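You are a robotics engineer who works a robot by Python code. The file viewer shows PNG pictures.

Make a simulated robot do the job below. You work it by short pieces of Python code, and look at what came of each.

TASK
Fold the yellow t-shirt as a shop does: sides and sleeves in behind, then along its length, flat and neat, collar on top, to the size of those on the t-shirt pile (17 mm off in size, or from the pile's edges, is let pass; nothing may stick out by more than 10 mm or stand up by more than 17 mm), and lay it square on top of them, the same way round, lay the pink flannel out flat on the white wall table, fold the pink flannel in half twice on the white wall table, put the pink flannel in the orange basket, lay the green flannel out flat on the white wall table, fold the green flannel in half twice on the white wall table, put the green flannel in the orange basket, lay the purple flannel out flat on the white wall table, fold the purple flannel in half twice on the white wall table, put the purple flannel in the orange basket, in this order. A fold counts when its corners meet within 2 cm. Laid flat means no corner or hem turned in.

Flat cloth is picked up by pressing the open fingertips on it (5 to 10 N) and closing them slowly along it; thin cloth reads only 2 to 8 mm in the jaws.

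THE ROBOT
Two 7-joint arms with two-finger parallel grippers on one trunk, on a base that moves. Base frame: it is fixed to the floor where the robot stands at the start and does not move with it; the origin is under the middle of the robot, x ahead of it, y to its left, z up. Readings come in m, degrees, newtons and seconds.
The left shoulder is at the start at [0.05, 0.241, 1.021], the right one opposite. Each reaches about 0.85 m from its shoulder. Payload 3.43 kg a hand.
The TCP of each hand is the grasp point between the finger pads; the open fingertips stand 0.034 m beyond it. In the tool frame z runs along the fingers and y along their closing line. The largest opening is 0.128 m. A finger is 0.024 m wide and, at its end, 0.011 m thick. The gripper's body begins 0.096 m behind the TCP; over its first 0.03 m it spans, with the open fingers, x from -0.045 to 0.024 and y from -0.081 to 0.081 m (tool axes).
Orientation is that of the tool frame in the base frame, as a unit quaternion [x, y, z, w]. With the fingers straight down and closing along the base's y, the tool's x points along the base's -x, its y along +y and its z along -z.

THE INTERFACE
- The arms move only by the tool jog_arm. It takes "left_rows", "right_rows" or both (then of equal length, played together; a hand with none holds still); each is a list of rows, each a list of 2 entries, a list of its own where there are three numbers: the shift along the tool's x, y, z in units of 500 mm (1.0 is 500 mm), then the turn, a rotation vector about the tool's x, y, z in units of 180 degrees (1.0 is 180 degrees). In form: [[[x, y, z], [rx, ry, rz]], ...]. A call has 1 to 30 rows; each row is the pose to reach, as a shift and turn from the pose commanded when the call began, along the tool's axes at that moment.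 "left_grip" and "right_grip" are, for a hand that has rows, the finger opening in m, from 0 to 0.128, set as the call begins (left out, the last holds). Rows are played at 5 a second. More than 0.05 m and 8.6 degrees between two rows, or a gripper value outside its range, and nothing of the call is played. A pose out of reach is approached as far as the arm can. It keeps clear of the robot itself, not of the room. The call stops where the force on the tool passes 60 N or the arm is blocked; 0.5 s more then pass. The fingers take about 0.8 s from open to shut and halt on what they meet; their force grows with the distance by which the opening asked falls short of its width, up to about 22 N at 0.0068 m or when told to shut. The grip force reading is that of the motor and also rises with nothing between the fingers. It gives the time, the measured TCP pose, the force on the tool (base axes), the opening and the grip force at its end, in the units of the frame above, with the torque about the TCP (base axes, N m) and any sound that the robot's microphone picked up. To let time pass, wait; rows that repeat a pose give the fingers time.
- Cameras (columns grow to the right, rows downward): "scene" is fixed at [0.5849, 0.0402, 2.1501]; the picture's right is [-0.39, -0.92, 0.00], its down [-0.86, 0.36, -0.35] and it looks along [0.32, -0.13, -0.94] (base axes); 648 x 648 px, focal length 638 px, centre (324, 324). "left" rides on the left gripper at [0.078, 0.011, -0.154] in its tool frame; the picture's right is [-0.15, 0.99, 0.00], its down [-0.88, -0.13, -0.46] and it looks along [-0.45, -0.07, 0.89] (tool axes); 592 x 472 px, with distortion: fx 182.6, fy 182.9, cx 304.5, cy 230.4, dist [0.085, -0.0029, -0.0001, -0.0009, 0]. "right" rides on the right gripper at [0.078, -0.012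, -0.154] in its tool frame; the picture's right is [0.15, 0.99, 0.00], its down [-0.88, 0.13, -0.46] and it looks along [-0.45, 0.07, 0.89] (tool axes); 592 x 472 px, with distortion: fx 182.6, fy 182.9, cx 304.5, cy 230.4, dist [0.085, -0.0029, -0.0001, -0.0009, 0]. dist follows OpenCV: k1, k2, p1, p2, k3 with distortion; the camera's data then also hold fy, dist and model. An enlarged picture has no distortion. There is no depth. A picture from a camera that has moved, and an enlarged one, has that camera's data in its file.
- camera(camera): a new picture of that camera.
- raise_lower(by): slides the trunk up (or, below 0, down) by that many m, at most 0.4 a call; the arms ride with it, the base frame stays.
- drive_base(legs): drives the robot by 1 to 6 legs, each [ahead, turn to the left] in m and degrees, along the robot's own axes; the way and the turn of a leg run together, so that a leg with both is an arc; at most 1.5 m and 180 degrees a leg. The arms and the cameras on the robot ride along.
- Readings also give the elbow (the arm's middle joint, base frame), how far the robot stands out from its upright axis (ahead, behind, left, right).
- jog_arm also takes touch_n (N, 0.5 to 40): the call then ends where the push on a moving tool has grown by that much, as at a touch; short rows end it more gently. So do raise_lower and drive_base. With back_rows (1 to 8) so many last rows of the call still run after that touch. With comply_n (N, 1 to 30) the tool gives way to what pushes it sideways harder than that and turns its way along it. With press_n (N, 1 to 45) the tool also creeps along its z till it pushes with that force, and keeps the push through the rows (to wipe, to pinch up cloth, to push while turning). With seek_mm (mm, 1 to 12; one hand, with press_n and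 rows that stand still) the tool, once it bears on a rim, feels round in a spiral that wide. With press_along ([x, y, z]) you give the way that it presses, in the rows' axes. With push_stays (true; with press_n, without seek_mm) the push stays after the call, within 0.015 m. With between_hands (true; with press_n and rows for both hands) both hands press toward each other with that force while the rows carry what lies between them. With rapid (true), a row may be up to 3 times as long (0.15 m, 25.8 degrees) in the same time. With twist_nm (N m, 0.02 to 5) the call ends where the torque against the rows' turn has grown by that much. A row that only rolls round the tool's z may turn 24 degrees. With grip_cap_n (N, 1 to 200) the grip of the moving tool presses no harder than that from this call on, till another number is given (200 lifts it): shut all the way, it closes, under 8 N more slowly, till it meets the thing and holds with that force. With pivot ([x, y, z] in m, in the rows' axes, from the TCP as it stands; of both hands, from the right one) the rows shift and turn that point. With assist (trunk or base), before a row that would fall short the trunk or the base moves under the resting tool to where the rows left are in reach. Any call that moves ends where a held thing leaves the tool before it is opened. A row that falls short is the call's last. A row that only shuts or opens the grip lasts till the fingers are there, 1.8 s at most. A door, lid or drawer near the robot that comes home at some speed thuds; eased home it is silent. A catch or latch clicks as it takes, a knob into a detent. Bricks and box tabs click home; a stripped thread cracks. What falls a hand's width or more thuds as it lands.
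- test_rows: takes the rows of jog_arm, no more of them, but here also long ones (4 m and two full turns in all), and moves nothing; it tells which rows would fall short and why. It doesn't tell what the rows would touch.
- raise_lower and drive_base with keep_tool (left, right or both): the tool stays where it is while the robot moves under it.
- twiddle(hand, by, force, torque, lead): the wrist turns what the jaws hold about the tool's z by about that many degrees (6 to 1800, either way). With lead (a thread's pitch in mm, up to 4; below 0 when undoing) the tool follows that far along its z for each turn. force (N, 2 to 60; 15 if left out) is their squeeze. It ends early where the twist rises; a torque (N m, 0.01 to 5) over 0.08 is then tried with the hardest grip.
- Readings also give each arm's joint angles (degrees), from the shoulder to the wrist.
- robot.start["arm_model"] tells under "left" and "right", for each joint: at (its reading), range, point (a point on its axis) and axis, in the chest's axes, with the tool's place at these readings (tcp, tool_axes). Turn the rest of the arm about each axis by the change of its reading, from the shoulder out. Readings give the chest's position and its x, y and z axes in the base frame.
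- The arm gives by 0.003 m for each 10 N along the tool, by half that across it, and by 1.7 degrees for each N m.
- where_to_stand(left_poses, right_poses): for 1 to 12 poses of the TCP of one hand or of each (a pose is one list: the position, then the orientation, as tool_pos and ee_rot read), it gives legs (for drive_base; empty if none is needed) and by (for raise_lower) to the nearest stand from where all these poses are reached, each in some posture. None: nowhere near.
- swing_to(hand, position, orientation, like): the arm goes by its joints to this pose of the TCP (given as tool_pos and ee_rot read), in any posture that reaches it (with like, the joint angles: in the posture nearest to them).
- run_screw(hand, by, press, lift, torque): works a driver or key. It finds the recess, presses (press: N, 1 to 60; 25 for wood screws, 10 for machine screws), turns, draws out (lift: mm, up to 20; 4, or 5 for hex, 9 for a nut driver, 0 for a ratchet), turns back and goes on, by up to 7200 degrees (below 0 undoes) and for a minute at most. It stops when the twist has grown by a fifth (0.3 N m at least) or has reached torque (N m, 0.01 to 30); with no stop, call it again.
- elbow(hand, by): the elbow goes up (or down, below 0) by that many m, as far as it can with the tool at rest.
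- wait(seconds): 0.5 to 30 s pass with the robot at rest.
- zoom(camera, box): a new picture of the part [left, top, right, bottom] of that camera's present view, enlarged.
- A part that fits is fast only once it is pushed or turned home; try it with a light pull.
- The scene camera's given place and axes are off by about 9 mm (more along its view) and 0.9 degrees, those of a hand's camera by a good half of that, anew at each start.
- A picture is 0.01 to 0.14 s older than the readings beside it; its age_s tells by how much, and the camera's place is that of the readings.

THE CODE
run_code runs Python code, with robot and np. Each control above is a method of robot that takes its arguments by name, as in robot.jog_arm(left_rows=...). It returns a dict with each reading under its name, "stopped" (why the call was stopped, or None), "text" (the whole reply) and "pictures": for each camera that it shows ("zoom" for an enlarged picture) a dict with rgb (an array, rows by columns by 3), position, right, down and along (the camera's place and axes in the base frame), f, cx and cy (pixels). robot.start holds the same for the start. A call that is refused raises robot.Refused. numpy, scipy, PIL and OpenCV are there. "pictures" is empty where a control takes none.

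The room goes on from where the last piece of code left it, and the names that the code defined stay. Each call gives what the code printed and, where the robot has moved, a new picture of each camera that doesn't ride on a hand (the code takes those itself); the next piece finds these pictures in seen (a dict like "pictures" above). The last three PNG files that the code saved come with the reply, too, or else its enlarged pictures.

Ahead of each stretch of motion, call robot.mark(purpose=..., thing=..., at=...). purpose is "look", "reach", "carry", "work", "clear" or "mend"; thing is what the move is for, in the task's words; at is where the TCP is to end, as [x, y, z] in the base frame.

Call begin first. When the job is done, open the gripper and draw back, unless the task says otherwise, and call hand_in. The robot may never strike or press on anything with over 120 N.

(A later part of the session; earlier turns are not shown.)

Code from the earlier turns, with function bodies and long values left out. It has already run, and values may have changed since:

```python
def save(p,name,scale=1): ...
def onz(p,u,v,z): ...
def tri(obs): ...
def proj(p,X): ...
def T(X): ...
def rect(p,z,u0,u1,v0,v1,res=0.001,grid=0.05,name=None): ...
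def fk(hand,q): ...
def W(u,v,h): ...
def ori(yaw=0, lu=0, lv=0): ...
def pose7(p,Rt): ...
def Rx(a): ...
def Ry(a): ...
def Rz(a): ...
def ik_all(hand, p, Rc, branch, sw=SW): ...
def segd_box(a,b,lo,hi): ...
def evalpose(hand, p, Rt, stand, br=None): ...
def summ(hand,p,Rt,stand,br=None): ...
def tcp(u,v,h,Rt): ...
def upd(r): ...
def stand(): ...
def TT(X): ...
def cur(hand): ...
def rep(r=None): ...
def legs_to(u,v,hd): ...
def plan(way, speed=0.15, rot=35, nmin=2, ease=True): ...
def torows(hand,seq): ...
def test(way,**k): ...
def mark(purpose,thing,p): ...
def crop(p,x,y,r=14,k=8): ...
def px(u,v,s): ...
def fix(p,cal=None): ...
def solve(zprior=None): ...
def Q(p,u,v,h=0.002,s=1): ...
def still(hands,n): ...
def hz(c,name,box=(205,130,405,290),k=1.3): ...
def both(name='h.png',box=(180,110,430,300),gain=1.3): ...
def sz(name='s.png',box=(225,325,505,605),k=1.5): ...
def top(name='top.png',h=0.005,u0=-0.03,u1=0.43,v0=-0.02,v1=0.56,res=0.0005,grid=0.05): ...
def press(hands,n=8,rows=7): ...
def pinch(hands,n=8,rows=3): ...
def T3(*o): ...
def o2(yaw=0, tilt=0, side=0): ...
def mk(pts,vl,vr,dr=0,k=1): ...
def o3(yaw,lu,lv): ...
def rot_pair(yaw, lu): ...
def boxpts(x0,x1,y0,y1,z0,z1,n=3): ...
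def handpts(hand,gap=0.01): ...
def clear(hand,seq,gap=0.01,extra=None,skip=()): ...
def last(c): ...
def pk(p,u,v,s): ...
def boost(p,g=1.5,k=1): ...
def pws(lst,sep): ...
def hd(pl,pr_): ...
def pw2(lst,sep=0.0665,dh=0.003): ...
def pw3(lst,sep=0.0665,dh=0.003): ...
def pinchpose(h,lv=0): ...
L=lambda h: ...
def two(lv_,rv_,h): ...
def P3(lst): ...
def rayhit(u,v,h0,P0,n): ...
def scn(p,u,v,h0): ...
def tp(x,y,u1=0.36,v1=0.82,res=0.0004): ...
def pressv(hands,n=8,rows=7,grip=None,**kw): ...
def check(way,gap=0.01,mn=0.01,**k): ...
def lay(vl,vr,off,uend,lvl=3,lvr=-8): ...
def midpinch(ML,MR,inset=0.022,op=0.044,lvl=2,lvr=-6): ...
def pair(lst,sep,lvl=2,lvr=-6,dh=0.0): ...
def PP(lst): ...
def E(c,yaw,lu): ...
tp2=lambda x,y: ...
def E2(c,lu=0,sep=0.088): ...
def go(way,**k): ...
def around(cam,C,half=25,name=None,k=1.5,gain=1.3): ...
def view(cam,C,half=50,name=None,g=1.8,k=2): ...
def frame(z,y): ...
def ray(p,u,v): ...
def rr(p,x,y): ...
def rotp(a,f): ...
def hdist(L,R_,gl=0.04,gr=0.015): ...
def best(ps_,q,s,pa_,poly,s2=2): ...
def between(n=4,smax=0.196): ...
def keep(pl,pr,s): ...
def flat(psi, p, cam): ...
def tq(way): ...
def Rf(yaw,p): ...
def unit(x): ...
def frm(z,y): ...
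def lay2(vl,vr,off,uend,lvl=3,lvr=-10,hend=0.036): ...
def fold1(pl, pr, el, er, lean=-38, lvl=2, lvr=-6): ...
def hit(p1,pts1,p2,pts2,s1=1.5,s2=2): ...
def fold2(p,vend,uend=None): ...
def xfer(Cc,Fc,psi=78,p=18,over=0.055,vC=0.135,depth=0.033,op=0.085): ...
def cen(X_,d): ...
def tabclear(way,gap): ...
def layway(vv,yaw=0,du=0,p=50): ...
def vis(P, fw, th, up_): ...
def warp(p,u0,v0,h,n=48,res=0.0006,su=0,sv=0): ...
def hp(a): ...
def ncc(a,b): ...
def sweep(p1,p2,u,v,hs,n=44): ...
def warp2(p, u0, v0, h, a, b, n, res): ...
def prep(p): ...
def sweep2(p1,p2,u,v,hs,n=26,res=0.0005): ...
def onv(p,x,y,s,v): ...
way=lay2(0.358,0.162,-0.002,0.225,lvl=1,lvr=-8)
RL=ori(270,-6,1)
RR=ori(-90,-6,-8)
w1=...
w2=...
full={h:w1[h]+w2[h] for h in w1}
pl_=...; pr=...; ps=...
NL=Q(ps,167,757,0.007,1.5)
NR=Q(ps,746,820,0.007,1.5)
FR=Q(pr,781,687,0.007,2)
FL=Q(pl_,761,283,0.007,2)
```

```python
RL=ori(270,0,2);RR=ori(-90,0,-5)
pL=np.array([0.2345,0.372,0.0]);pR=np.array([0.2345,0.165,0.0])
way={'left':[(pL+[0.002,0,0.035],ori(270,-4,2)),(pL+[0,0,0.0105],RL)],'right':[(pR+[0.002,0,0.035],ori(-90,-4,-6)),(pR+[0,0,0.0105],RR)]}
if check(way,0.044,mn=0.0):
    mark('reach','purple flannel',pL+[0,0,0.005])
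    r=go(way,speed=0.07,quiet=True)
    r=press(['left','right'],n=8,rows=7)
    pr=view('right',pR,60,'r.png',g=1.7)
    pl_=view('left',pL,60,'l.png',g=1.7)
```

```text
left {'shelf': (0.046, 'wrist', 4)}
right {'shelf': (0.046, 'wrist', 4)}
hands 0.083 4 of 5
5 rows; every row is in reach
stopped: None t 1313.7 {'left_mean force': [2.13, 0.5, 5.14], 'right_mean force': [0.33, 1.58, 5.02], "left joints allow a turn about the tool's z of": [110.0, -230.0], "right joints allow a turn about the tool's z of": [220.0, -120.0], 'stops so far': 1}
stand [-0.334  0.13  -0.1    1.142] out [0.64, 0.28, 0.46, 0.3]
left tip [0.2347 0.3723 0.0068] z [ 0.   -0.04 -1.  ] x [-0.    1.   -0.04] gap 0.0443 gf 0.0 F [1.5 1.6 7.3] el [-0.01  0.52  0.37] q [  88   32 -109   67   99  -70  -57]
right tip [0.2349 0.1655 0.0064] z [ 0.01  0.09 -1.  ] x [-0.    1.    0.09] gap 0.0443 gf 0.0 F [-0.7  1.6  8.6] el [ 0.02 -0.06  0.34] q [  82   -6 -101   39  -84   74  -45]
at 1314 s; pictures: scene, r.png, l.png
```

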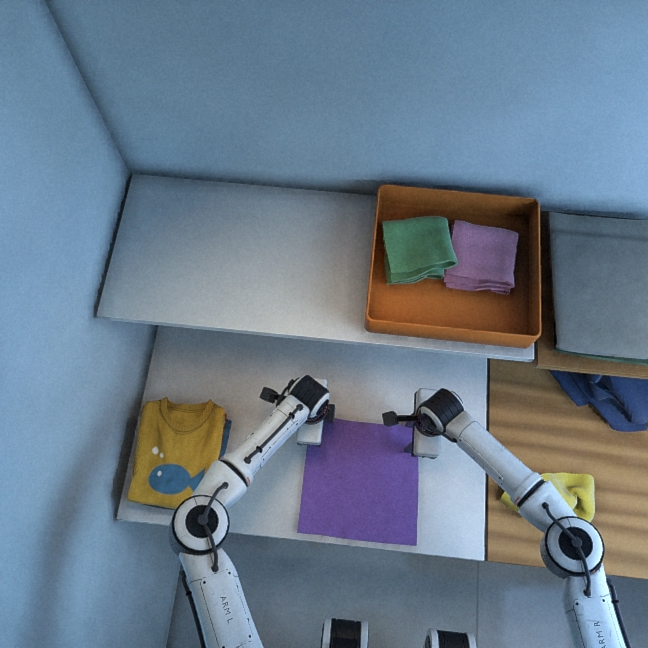

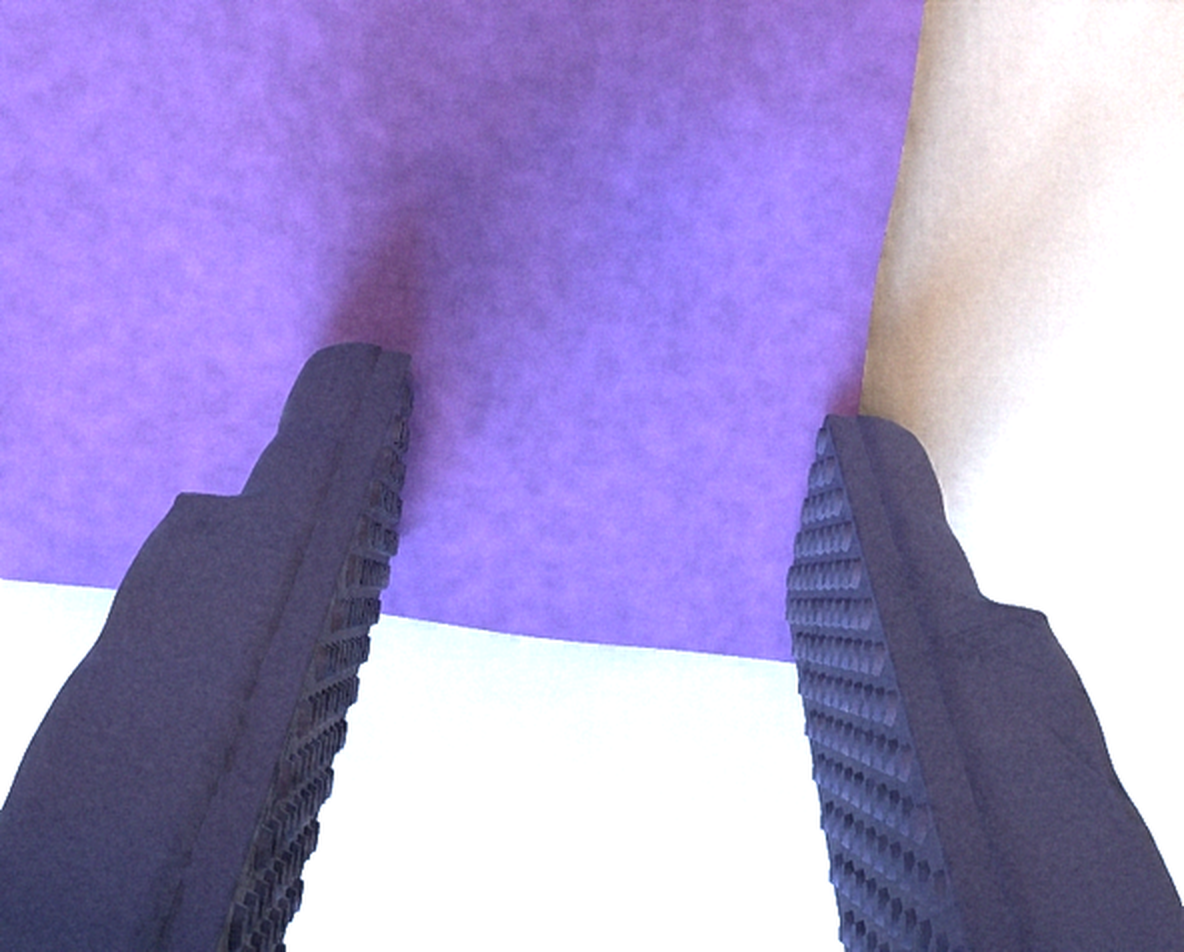

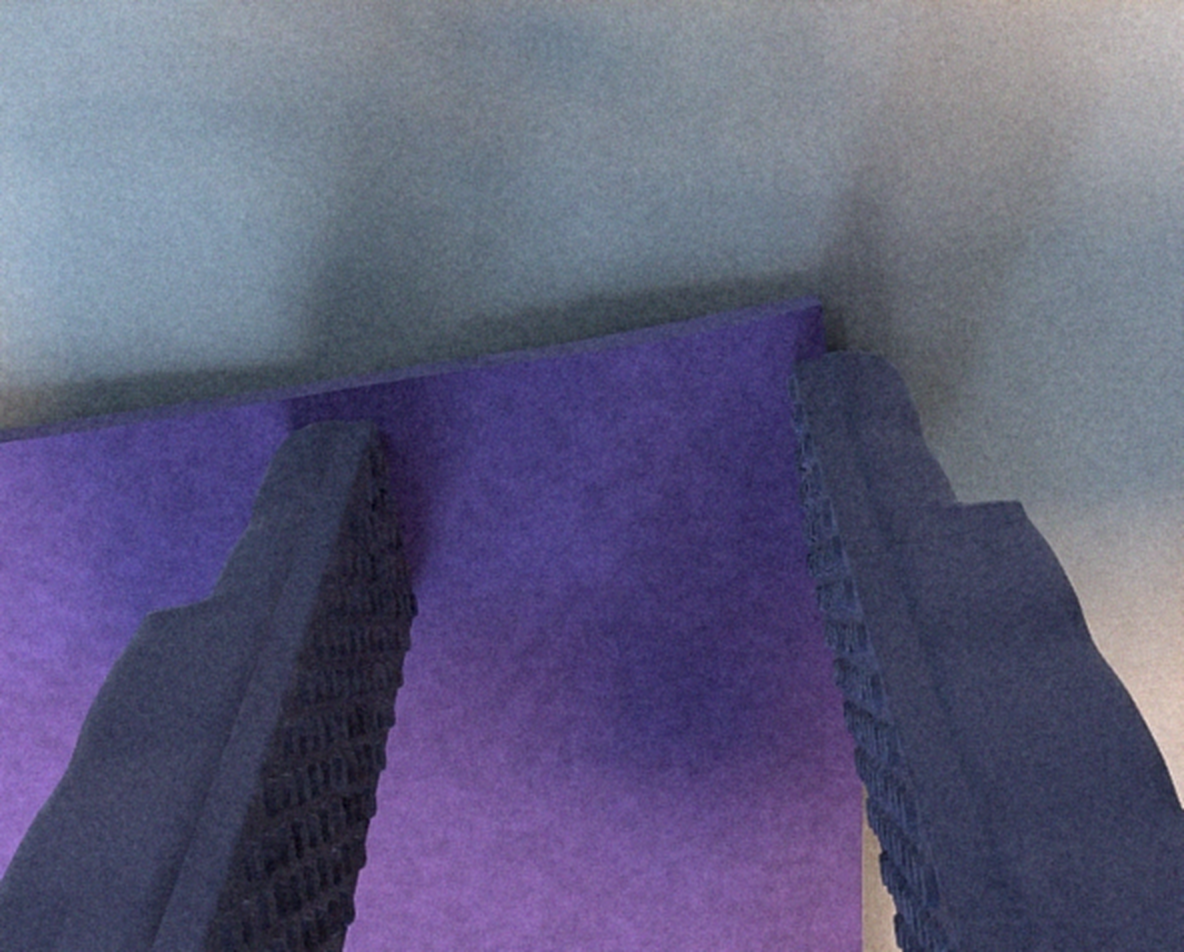

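```python
r=pinch(['left','right'],n=8,rows=3)
pr=view('right',pR,60,'r.png',g=1.7)
pl_=view('left',pL,60,'l.png',g=1.7)
ps=view('scene',(0.14,0.26,0.0),100,'s.png')
```

```text
stopped: None t 1319.4 {'left_mean force': [-0.29, 1.04, 7.62], 'right_mean force': [-0.89, 1.1, 7.82], "left joints allow a turn about the tool's z of": [110.0, -230.0], "right joints allow a turn about the tool's z of": [220.0, -120.0], 'stops so far': 1}
stand [-0.334  0.13  -0.1    1.142] out [0.64, 0.28, 0.46, 0.3]
left tip [0.2344 0.3711 0.0065] z [ 0.   -0.04 -1.  ] x [ 0.01  1.   -0.04] gap 0.0067 gf 5.8 F [-0.5  1.   7.1] el [-0.01  0.52  0.37] q [  88   32 -109   66   98  -70  -58]
right tip [0.2336 0.1665 0.0064] z [-0.    0.09 -1.  ] x [-0.01  1.    0.09] gap 0.0072 gf 4.9 F [-0.9  0.4  8.6] el [ 0.02 -0.06  0.34] q [  82   -6 -101   39  -84   74  -45]
at 1320 s; pictures: scene, r.png, l.png, s.png
```

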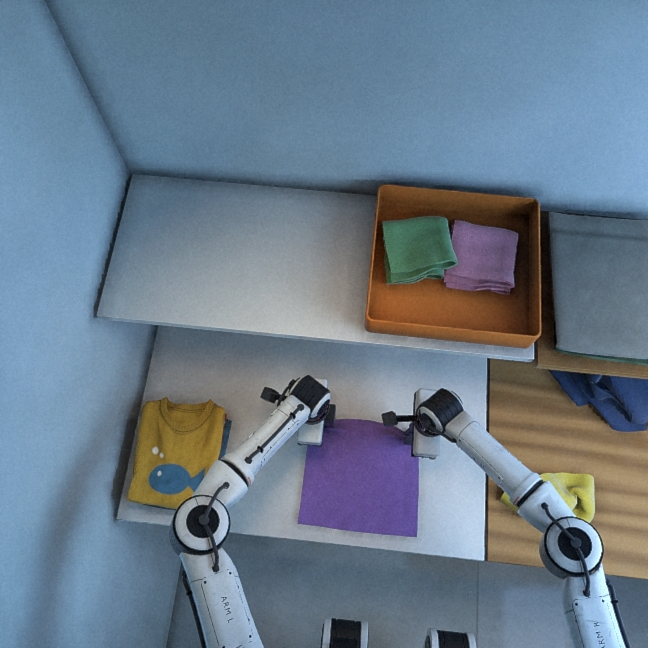

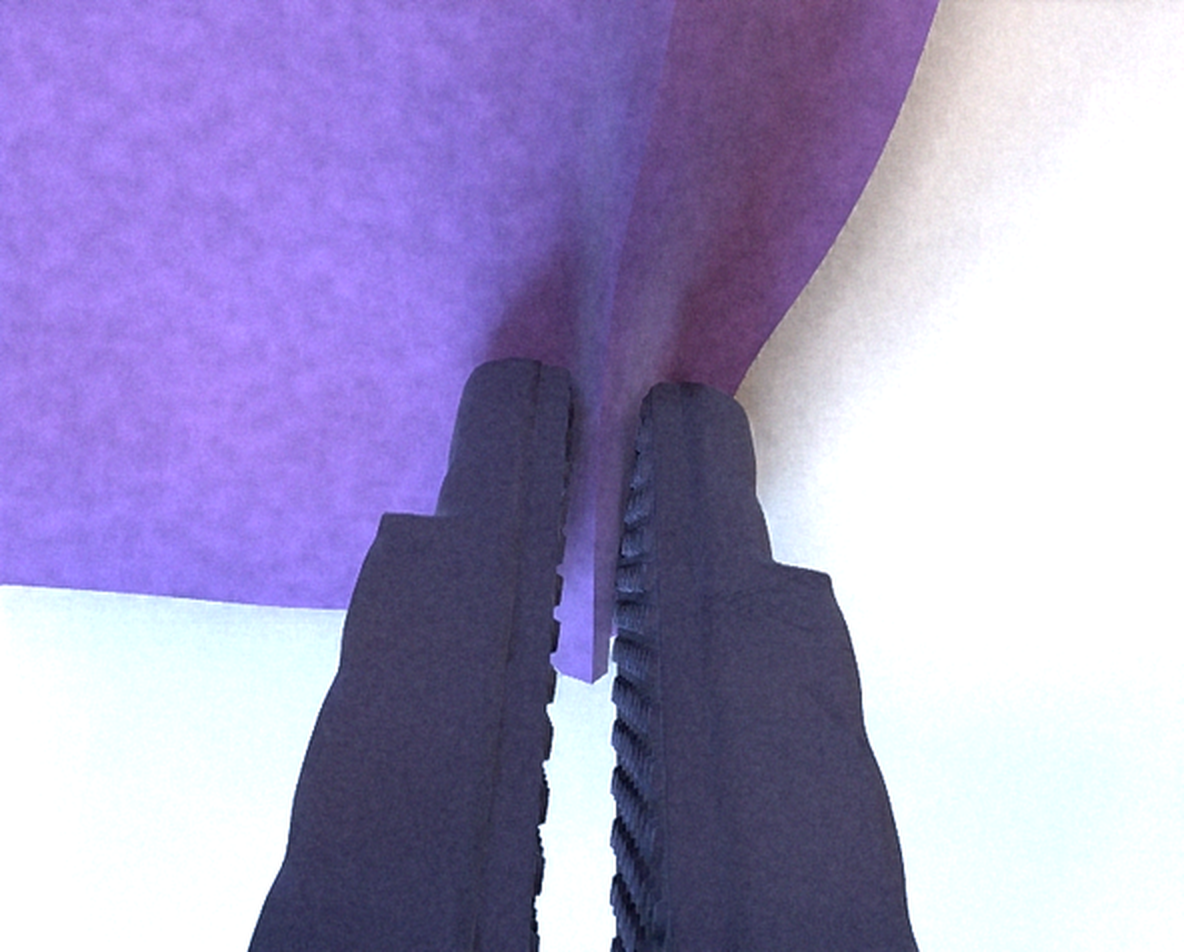

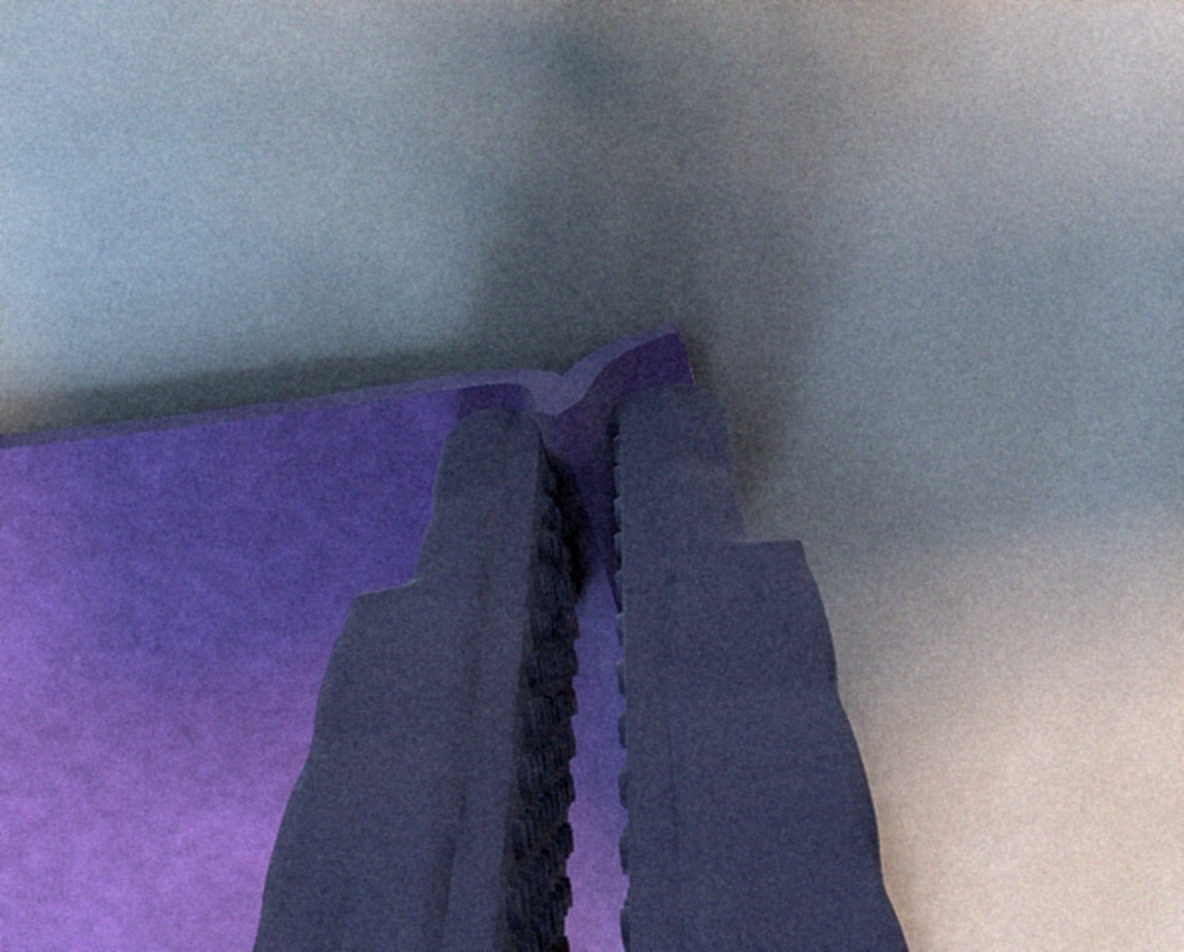

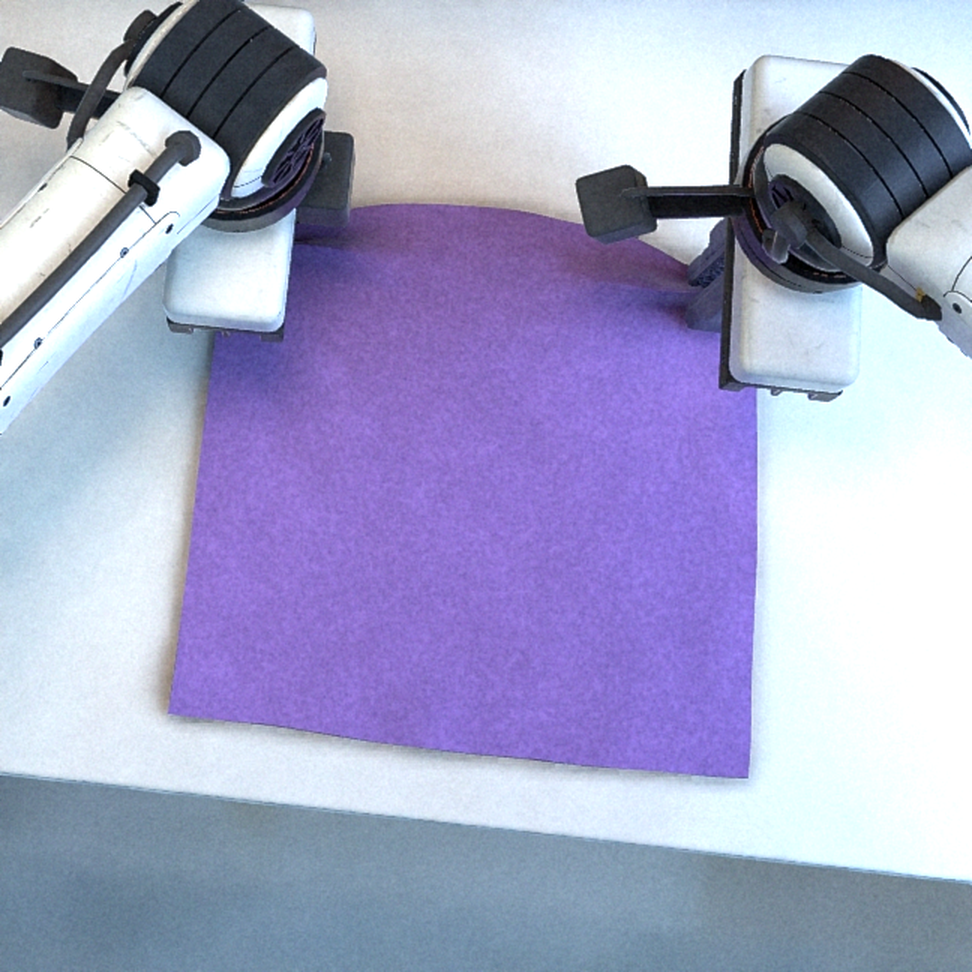

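```python
NL=Q(ps,170,713,0.007,1.5);NR=Q(ps,748,778,0.007,1.5);print(NL,NR)
cL=cur('left')[0];cR=cur('right')[0]
eL=np.array([NL[0]+0.049,NL[1]-0.0195,0]);eR=np.array([NR[0]+0.049,NR[1]+0.0205,0])
way=fold1(cL,cR,eL,eR,-42,lvl=2,lvr=-5)
if check(way,0.007,mn=0.0):
    mark('work','purple flannel',eL+[0,0,0.024])
    r=go({'left':[(cL+[0,0,0.001],RL)],'right':[(cR+[0,0,0.001],RR)]},speed=0.004,ease=False,grip={'left':0.0,'right':0.0},hold=1)
    r=go(way,speed=0.09)
    pr=view('right',eR+[0.01,0.01,0.01],100,'r.png',g=1.6)
    pl_=view('left',eL+[0.01,0,0.01],100,'l.png',g=1.6)
    ps=view('scene',(0.1,0.26,0.0),90,'s.png')
```

```text
[0.0306 0.3881 0.007 ] [0.0303 0.1407 0.007 ]
left {'shelf': (0.044, 'wrist', 1)}
right {'shelf': (0.044, 'wrist', 1)}
hands 0.081 2 of 11
11 rows; every row is in reach
stopped: None t 1320.2 {"left joints allow a turn about the tool's z of": [110.0, -230.0], "right joints allow a turn about the tool's z of": [210.0, -120.0], 'stops so far': 1}
stand [-0.334  0.13  -0.1    1.141] out [0.64, 0.28, 0.46, 0.3]
left tip [0.2345 0.3712 0.0065] z [ 0.   -0.04 -1.  ] x [-0.    1.   -0.04] gap 0.0067 gf 5.7 F [-0.6  1.1  8.1] el [-0.01  0.52  0.37] q [  88   32 -109   66   98  -70  -57]
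right tip [0.2338 0.1664 0.0065] z [ 0.    0.08 -1.  ] x [0.   1.   0.08] gap 0.007 gf 4.6 F [-0.7  1.3  6.2] el [ 0.02 -0.05  0.34] q [  82   -7 -101   39  -84   74  -44]
stopped: None t 1324.1 {"left joints allow a turn about the tool's z of": [190.0, -180.0], "right joints allow a turn about the tool's z of": [150.0, -80.0], 'stops so far': 1}
stand [-0.334  0.13  -0.1    1.141] out [0.43, 0.28, 0.58, 0.3]
left tip [0.0801 0.3686 0.0221] z [ 0.67 -0.03 -0.74] x [ 0.02  1.   -0.02] gap 0.0058 gf 3.8 F [0.6 1.4 0.9] el [-0.15  0.65  0.35] q [  80   65 -124  140    7  -68   11]
right tip [0.0799 0.1605 0.0207] z [ 0.67  0.09 -0.74] x [-0.06  1.    0.07] gap 0.0061 gf 3.1 F [-2.1  0.8  1.3] el [ 0.02 -0.09  0.37] q [  90    0 -123  118 -146   84   43]
at 1324 s; pictures: scene, r.png, l.png, s.png
```

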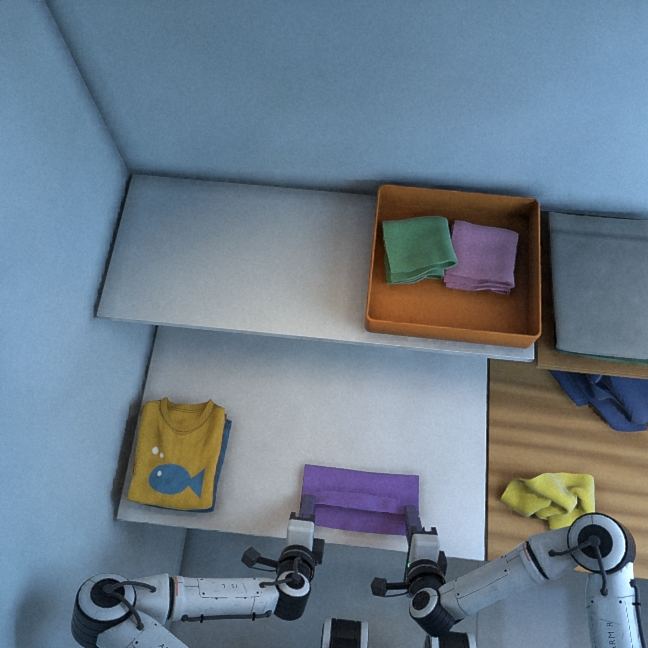

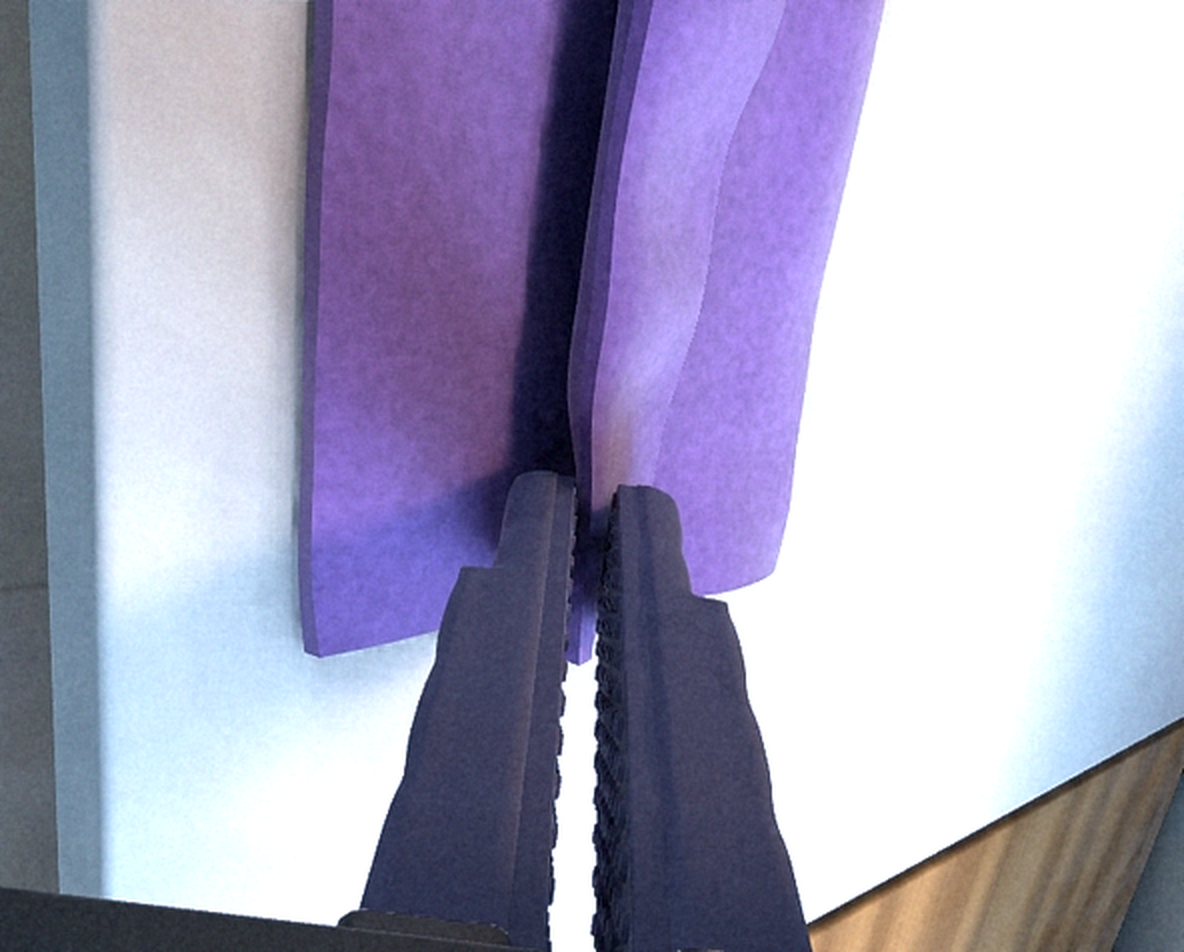

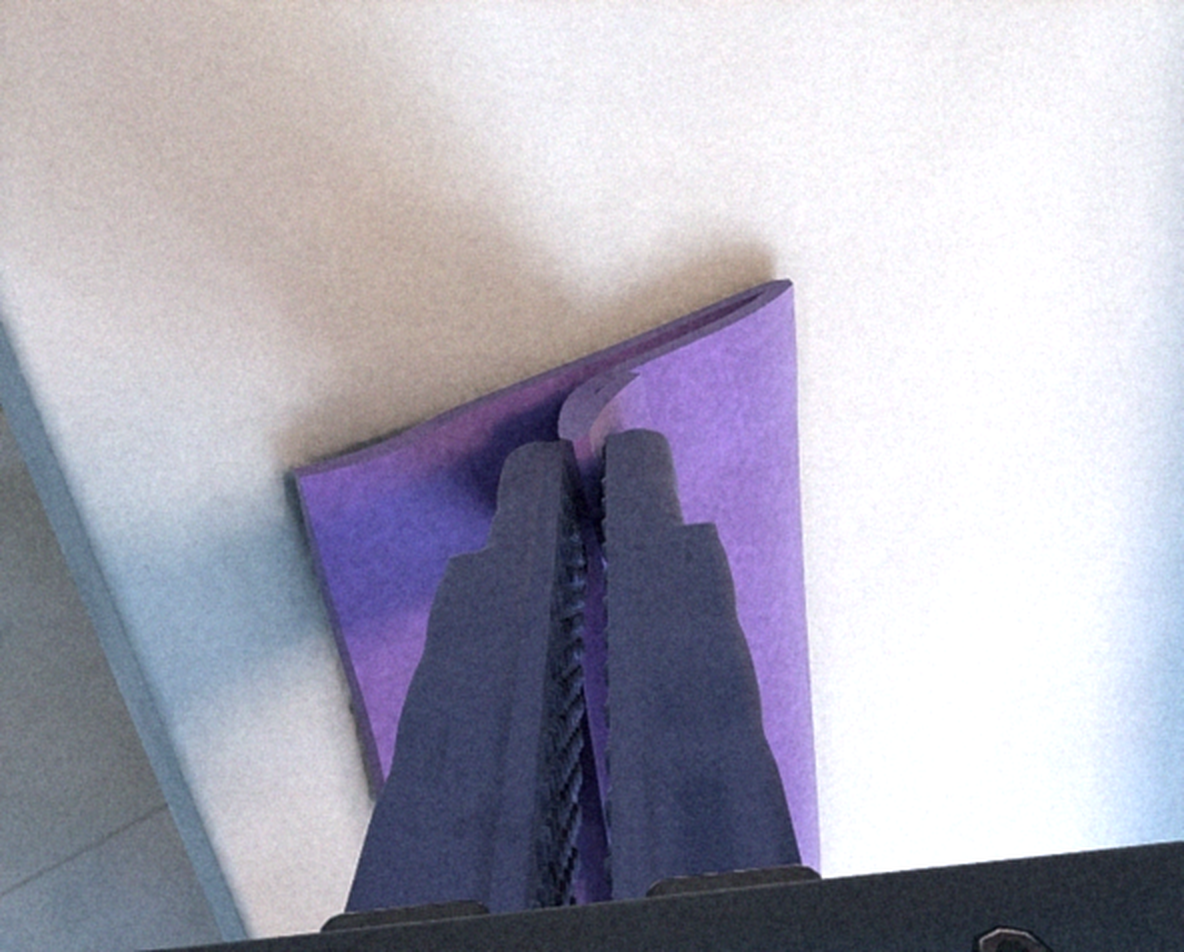

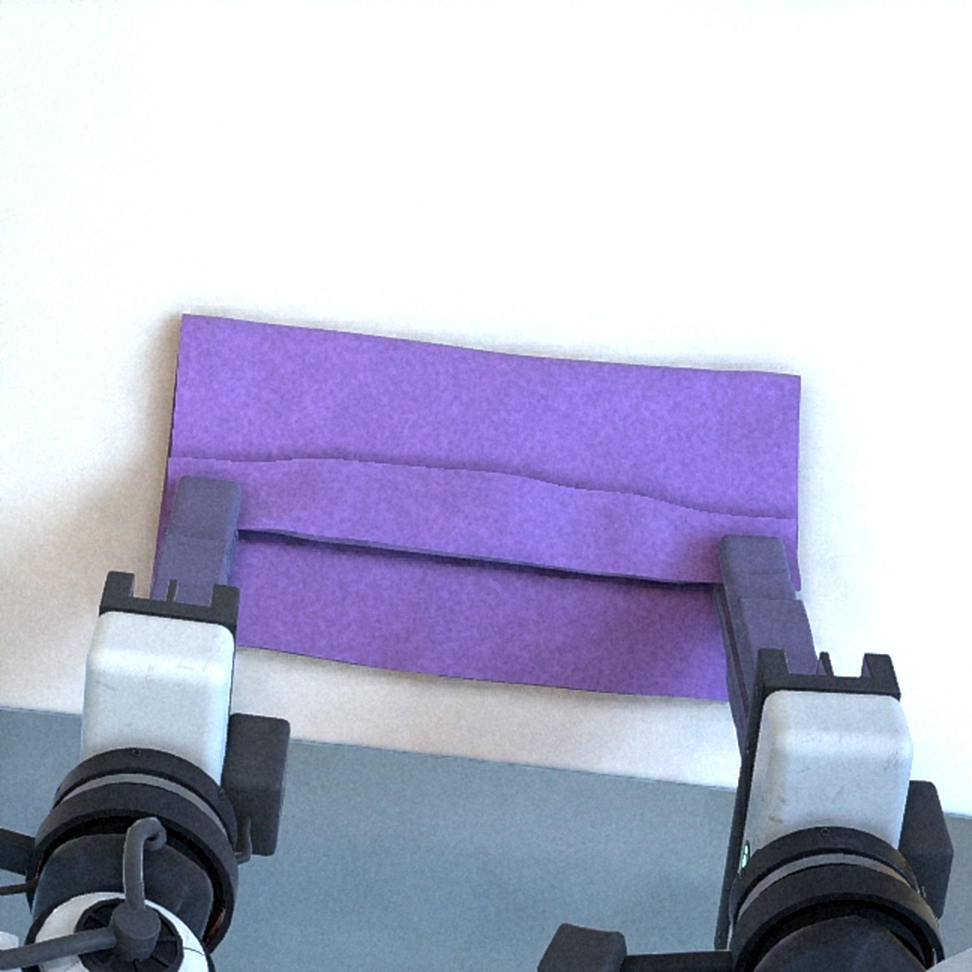

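```python
f=lambda L,h,p=ps,s=1.5:[np.round(Q(p,x,y,h,s)[:2],4).tolist() for x,y in L]
print('fold',f([(184,314),(500,352),(801,376)],0.013))
print('stub edge',f([(169,457),(330,459),(500,474),(640,495),(796,519)],0.02))
print('crease',f([(245,534),(480,562),(715,584)],0.022))
print('near hem',f([(240,647),(480,680),(725,700)],0.007))
print('L corner top',T3(pk(ps,169,457,1.5),pk(pl_,638,374,2)),'L fold',T3(pk(ps,184,314,1.5),pk(pl_,792,283,2)),'NL',Q(pl_,301,476,0.007,2),'NR',Q(pr,319,657,0.007,2))
```

```text
fold [[0.153, 0.3874], [0.1514, 0.2616], [0.1546, 0.143]]
stub edge [[0.0967, 0.3865], [0.1026, 0.3242], [0.1039, 0.258], [0.1017, 0.2035], [0.0991, 0.143]]
crease [[0.0709, 0.3539], [0.0701, 0.263], [0.0715, 0.1728]]
near hem [[0.0303, 0.3515], [0.028, 0.2587], [0.0307, 0.1648]]
L corner top (array([0.0972, 0.387 , 0.0175]), [0.0004, 0.0004]) L fold (array([0.154 , 0.3881, 0.0069]), [0.0004, 0.0004]) NL [0.0333 0.3892 0.007 ] NR [0.0335 0.1411 0.007 ]
at 1324 s; pictures: none, as the robot has not moved
```

```python
cL,RL=cur('left');cR,RR=cur('right')
RL=ori(270,-42,2);RR=ori(-90,-42,-5)
mark('clear','purple flannel',cL+[-0.03,0,0.04])
w1={'left':[(cL+[-0.003,0,0.008],RL),(cL+[0.001,0,0.013],RL)],'right':[(cR+[-0.003,0,0.009],RR),(cR+[0.001,0,0.014],RR)]}
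r=go({h:w1[h][:1] for h in w1},speed=0.03,ease=False,quiet=True)
r=go({h:w1[h][1:] for h in w1},speed=0.01,ease=False,grip={'left':0.036,'right':0.036},hold=2)
pr=view('right',eR+[0.01,0.01,0.01],100,'r.png',g=1.6)
pl_=view('left',eL+[0.01,0,0.01],100,'l.png',g=1.6)
ps=view('scene',(0.1,0.26,0.0),90,'s.png')
```

```text
stopped: None t 1326.2 {'left_mean force': [0.4, 1.87, -1.98], 'right_mean force': [-1.11, 2.76, 0.26], "left joints allow a turn about the tool's z of": [190.0, -180.0], "right joints allow a turn about the tool's z of": [160.0, -80.0], 'stops so far': 1}
stand [-0.334  0.13  -0.1    1.141] out [0.44, 0.28, 0.58, 0.3]
left tip [0.0809 0.3684 0.0351] z [ 0.67 -0.04 -0.74] x [ 0.02  1.   -0.03] gap 0.0356 gf 0.1 F [-1.   1.7 -1.6] el [-0.15  0.65  0.35] q [  82   67 -123  142   10  -68    9]
right tip [0.081  0.16   0.0347] z [ 0.67  0.08 -0.74] x [-0.06  1.    0.06] gap 0.0362 gf 0.2 F [-2.5  2.   0.3] el [ 0.03 -0.09  0.38] q [  91    0 -122  119 -143   85   42]
at 1326 s; pictures: scene, r.png, l.png, s.png
```

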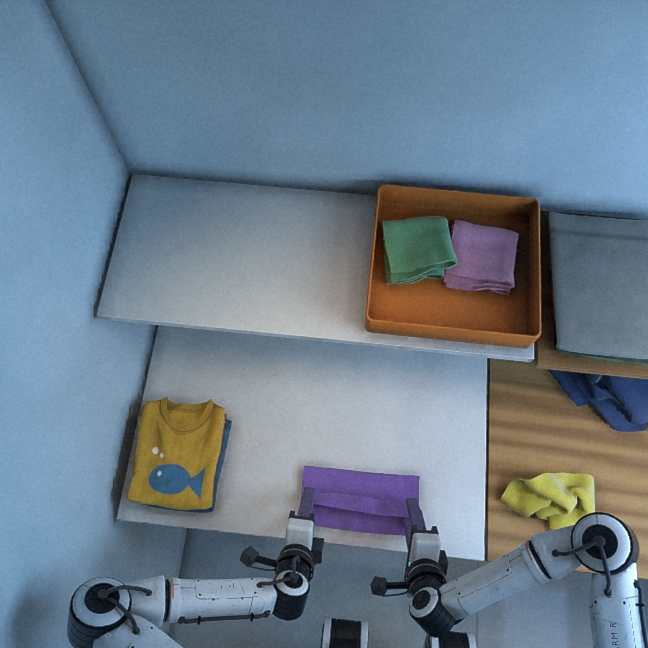

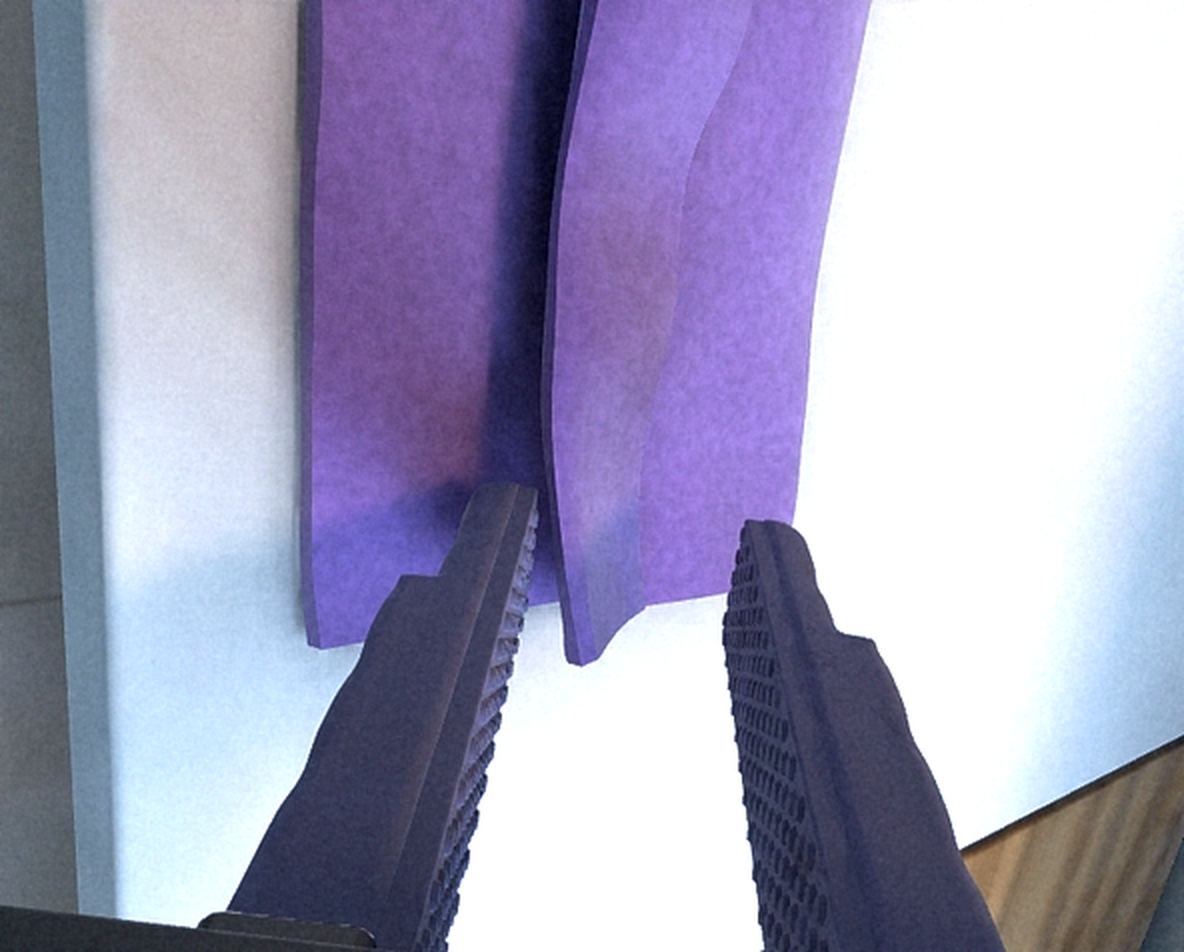

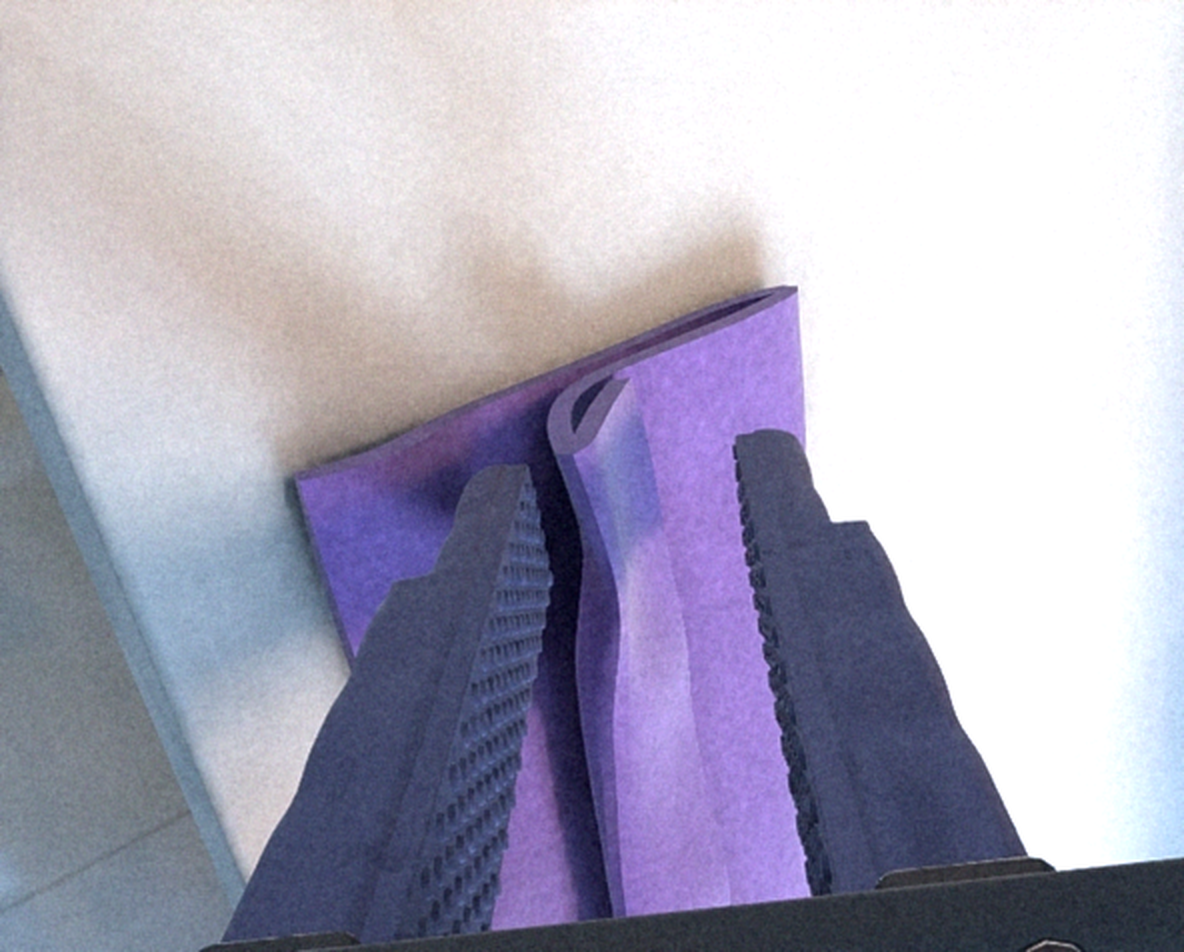

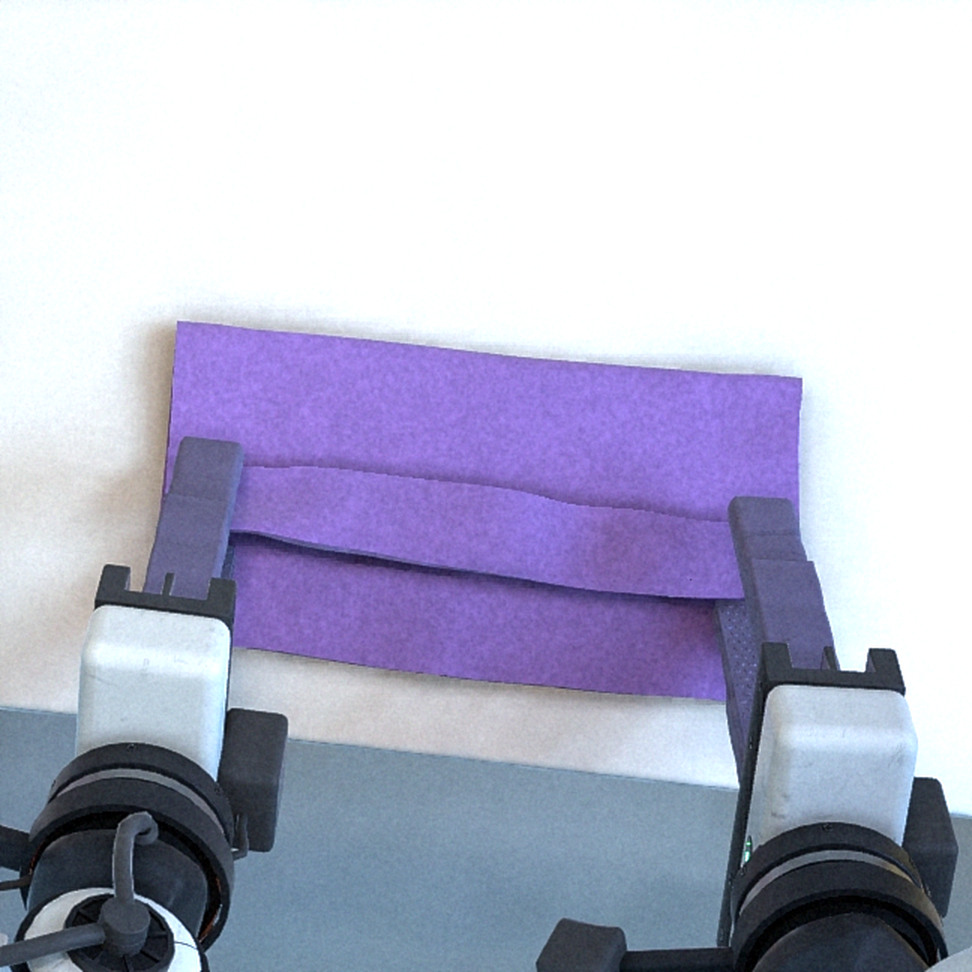

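```python
pl2=view('left',(0.085,0.385,0.02),40,'l.png',g=1.9)
pr2=view('right',(0.085,0.2,0.02),60,'r.png',g=1.7)
ps2=view('scene',(0.085,0.31,0.02),35,'s.png')
print('crease L end',Q(pl_,562,452,0.03,2),Q(pl_,562,452,0.025,2),onv(pl_,562,452,2,0.387),'stub corner',onv(pl_,628,380,2,0.387))
print('crease R end',onv(pr,580,665,2,0.142),'stub corner',onv(pr,645,607,2,0.142))
hit(ps,[(300,541),(400,560),(500,576),(600,592),(690,598)],pr,[(600,0),(575,100),(560,200),(553,300),(553,400),(560,500),(575,620),(583,664)])
hit(ps,[(330,466),(430,482),(520,490),(600,506),(700,520)],pr,[(755,0),(735,70),(700,140),(682,200),(675,300),(655,400),(641,480),(640,560),(646,606)])
```

```text
crease L end [0.0693 0.3844 0.03  ] [0.0727 0.3821 0.025 ] [0.0652 0.387  0.0359] stub corner [0.0958 0.387  0.0175]
crease R end [0.0722 0.142  0.0332] stub corner [0.1056 0.142  0.0148]
(300, 541) (array([ 0.0821,  0.2936, -0.0068]), [0.0401, 0.0401])
(400, 560) (array([0.0745, 0.2727, 0.0061]), [0.0213, 0.0213])
(500, 576) (array([0.0666, 0.2522, 0.0221]), [0.0028, 0.0028])
(600, 592) (array([0.0639, 0.2163, 0.0228]), [0.0002, 0.0002])
(690, 598) (array([0.0649, 0.1826, 0.0275]), [0.0, 0.0])
(330, 466) (array([0.109 , 0.2918, 0.0068]), [0.033, 0.033])
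(430, 482) (array([0.102 , 0.271 , 0.0172]), [0.0141, 0.0141])
(520, 490) (array([0.0982, 0.2503, 0.0241]), [0.0002, 0.0002])
(600, 506) (array([0.0963, 0.2181, 0.0176]), [0.0003, 0.0003])
(700, 520) (array([0.095 , 0.1801, 0.0188]), [0.0003, 0.0003])
at 1326 s; pictures: l.png, r.png, s.png
```

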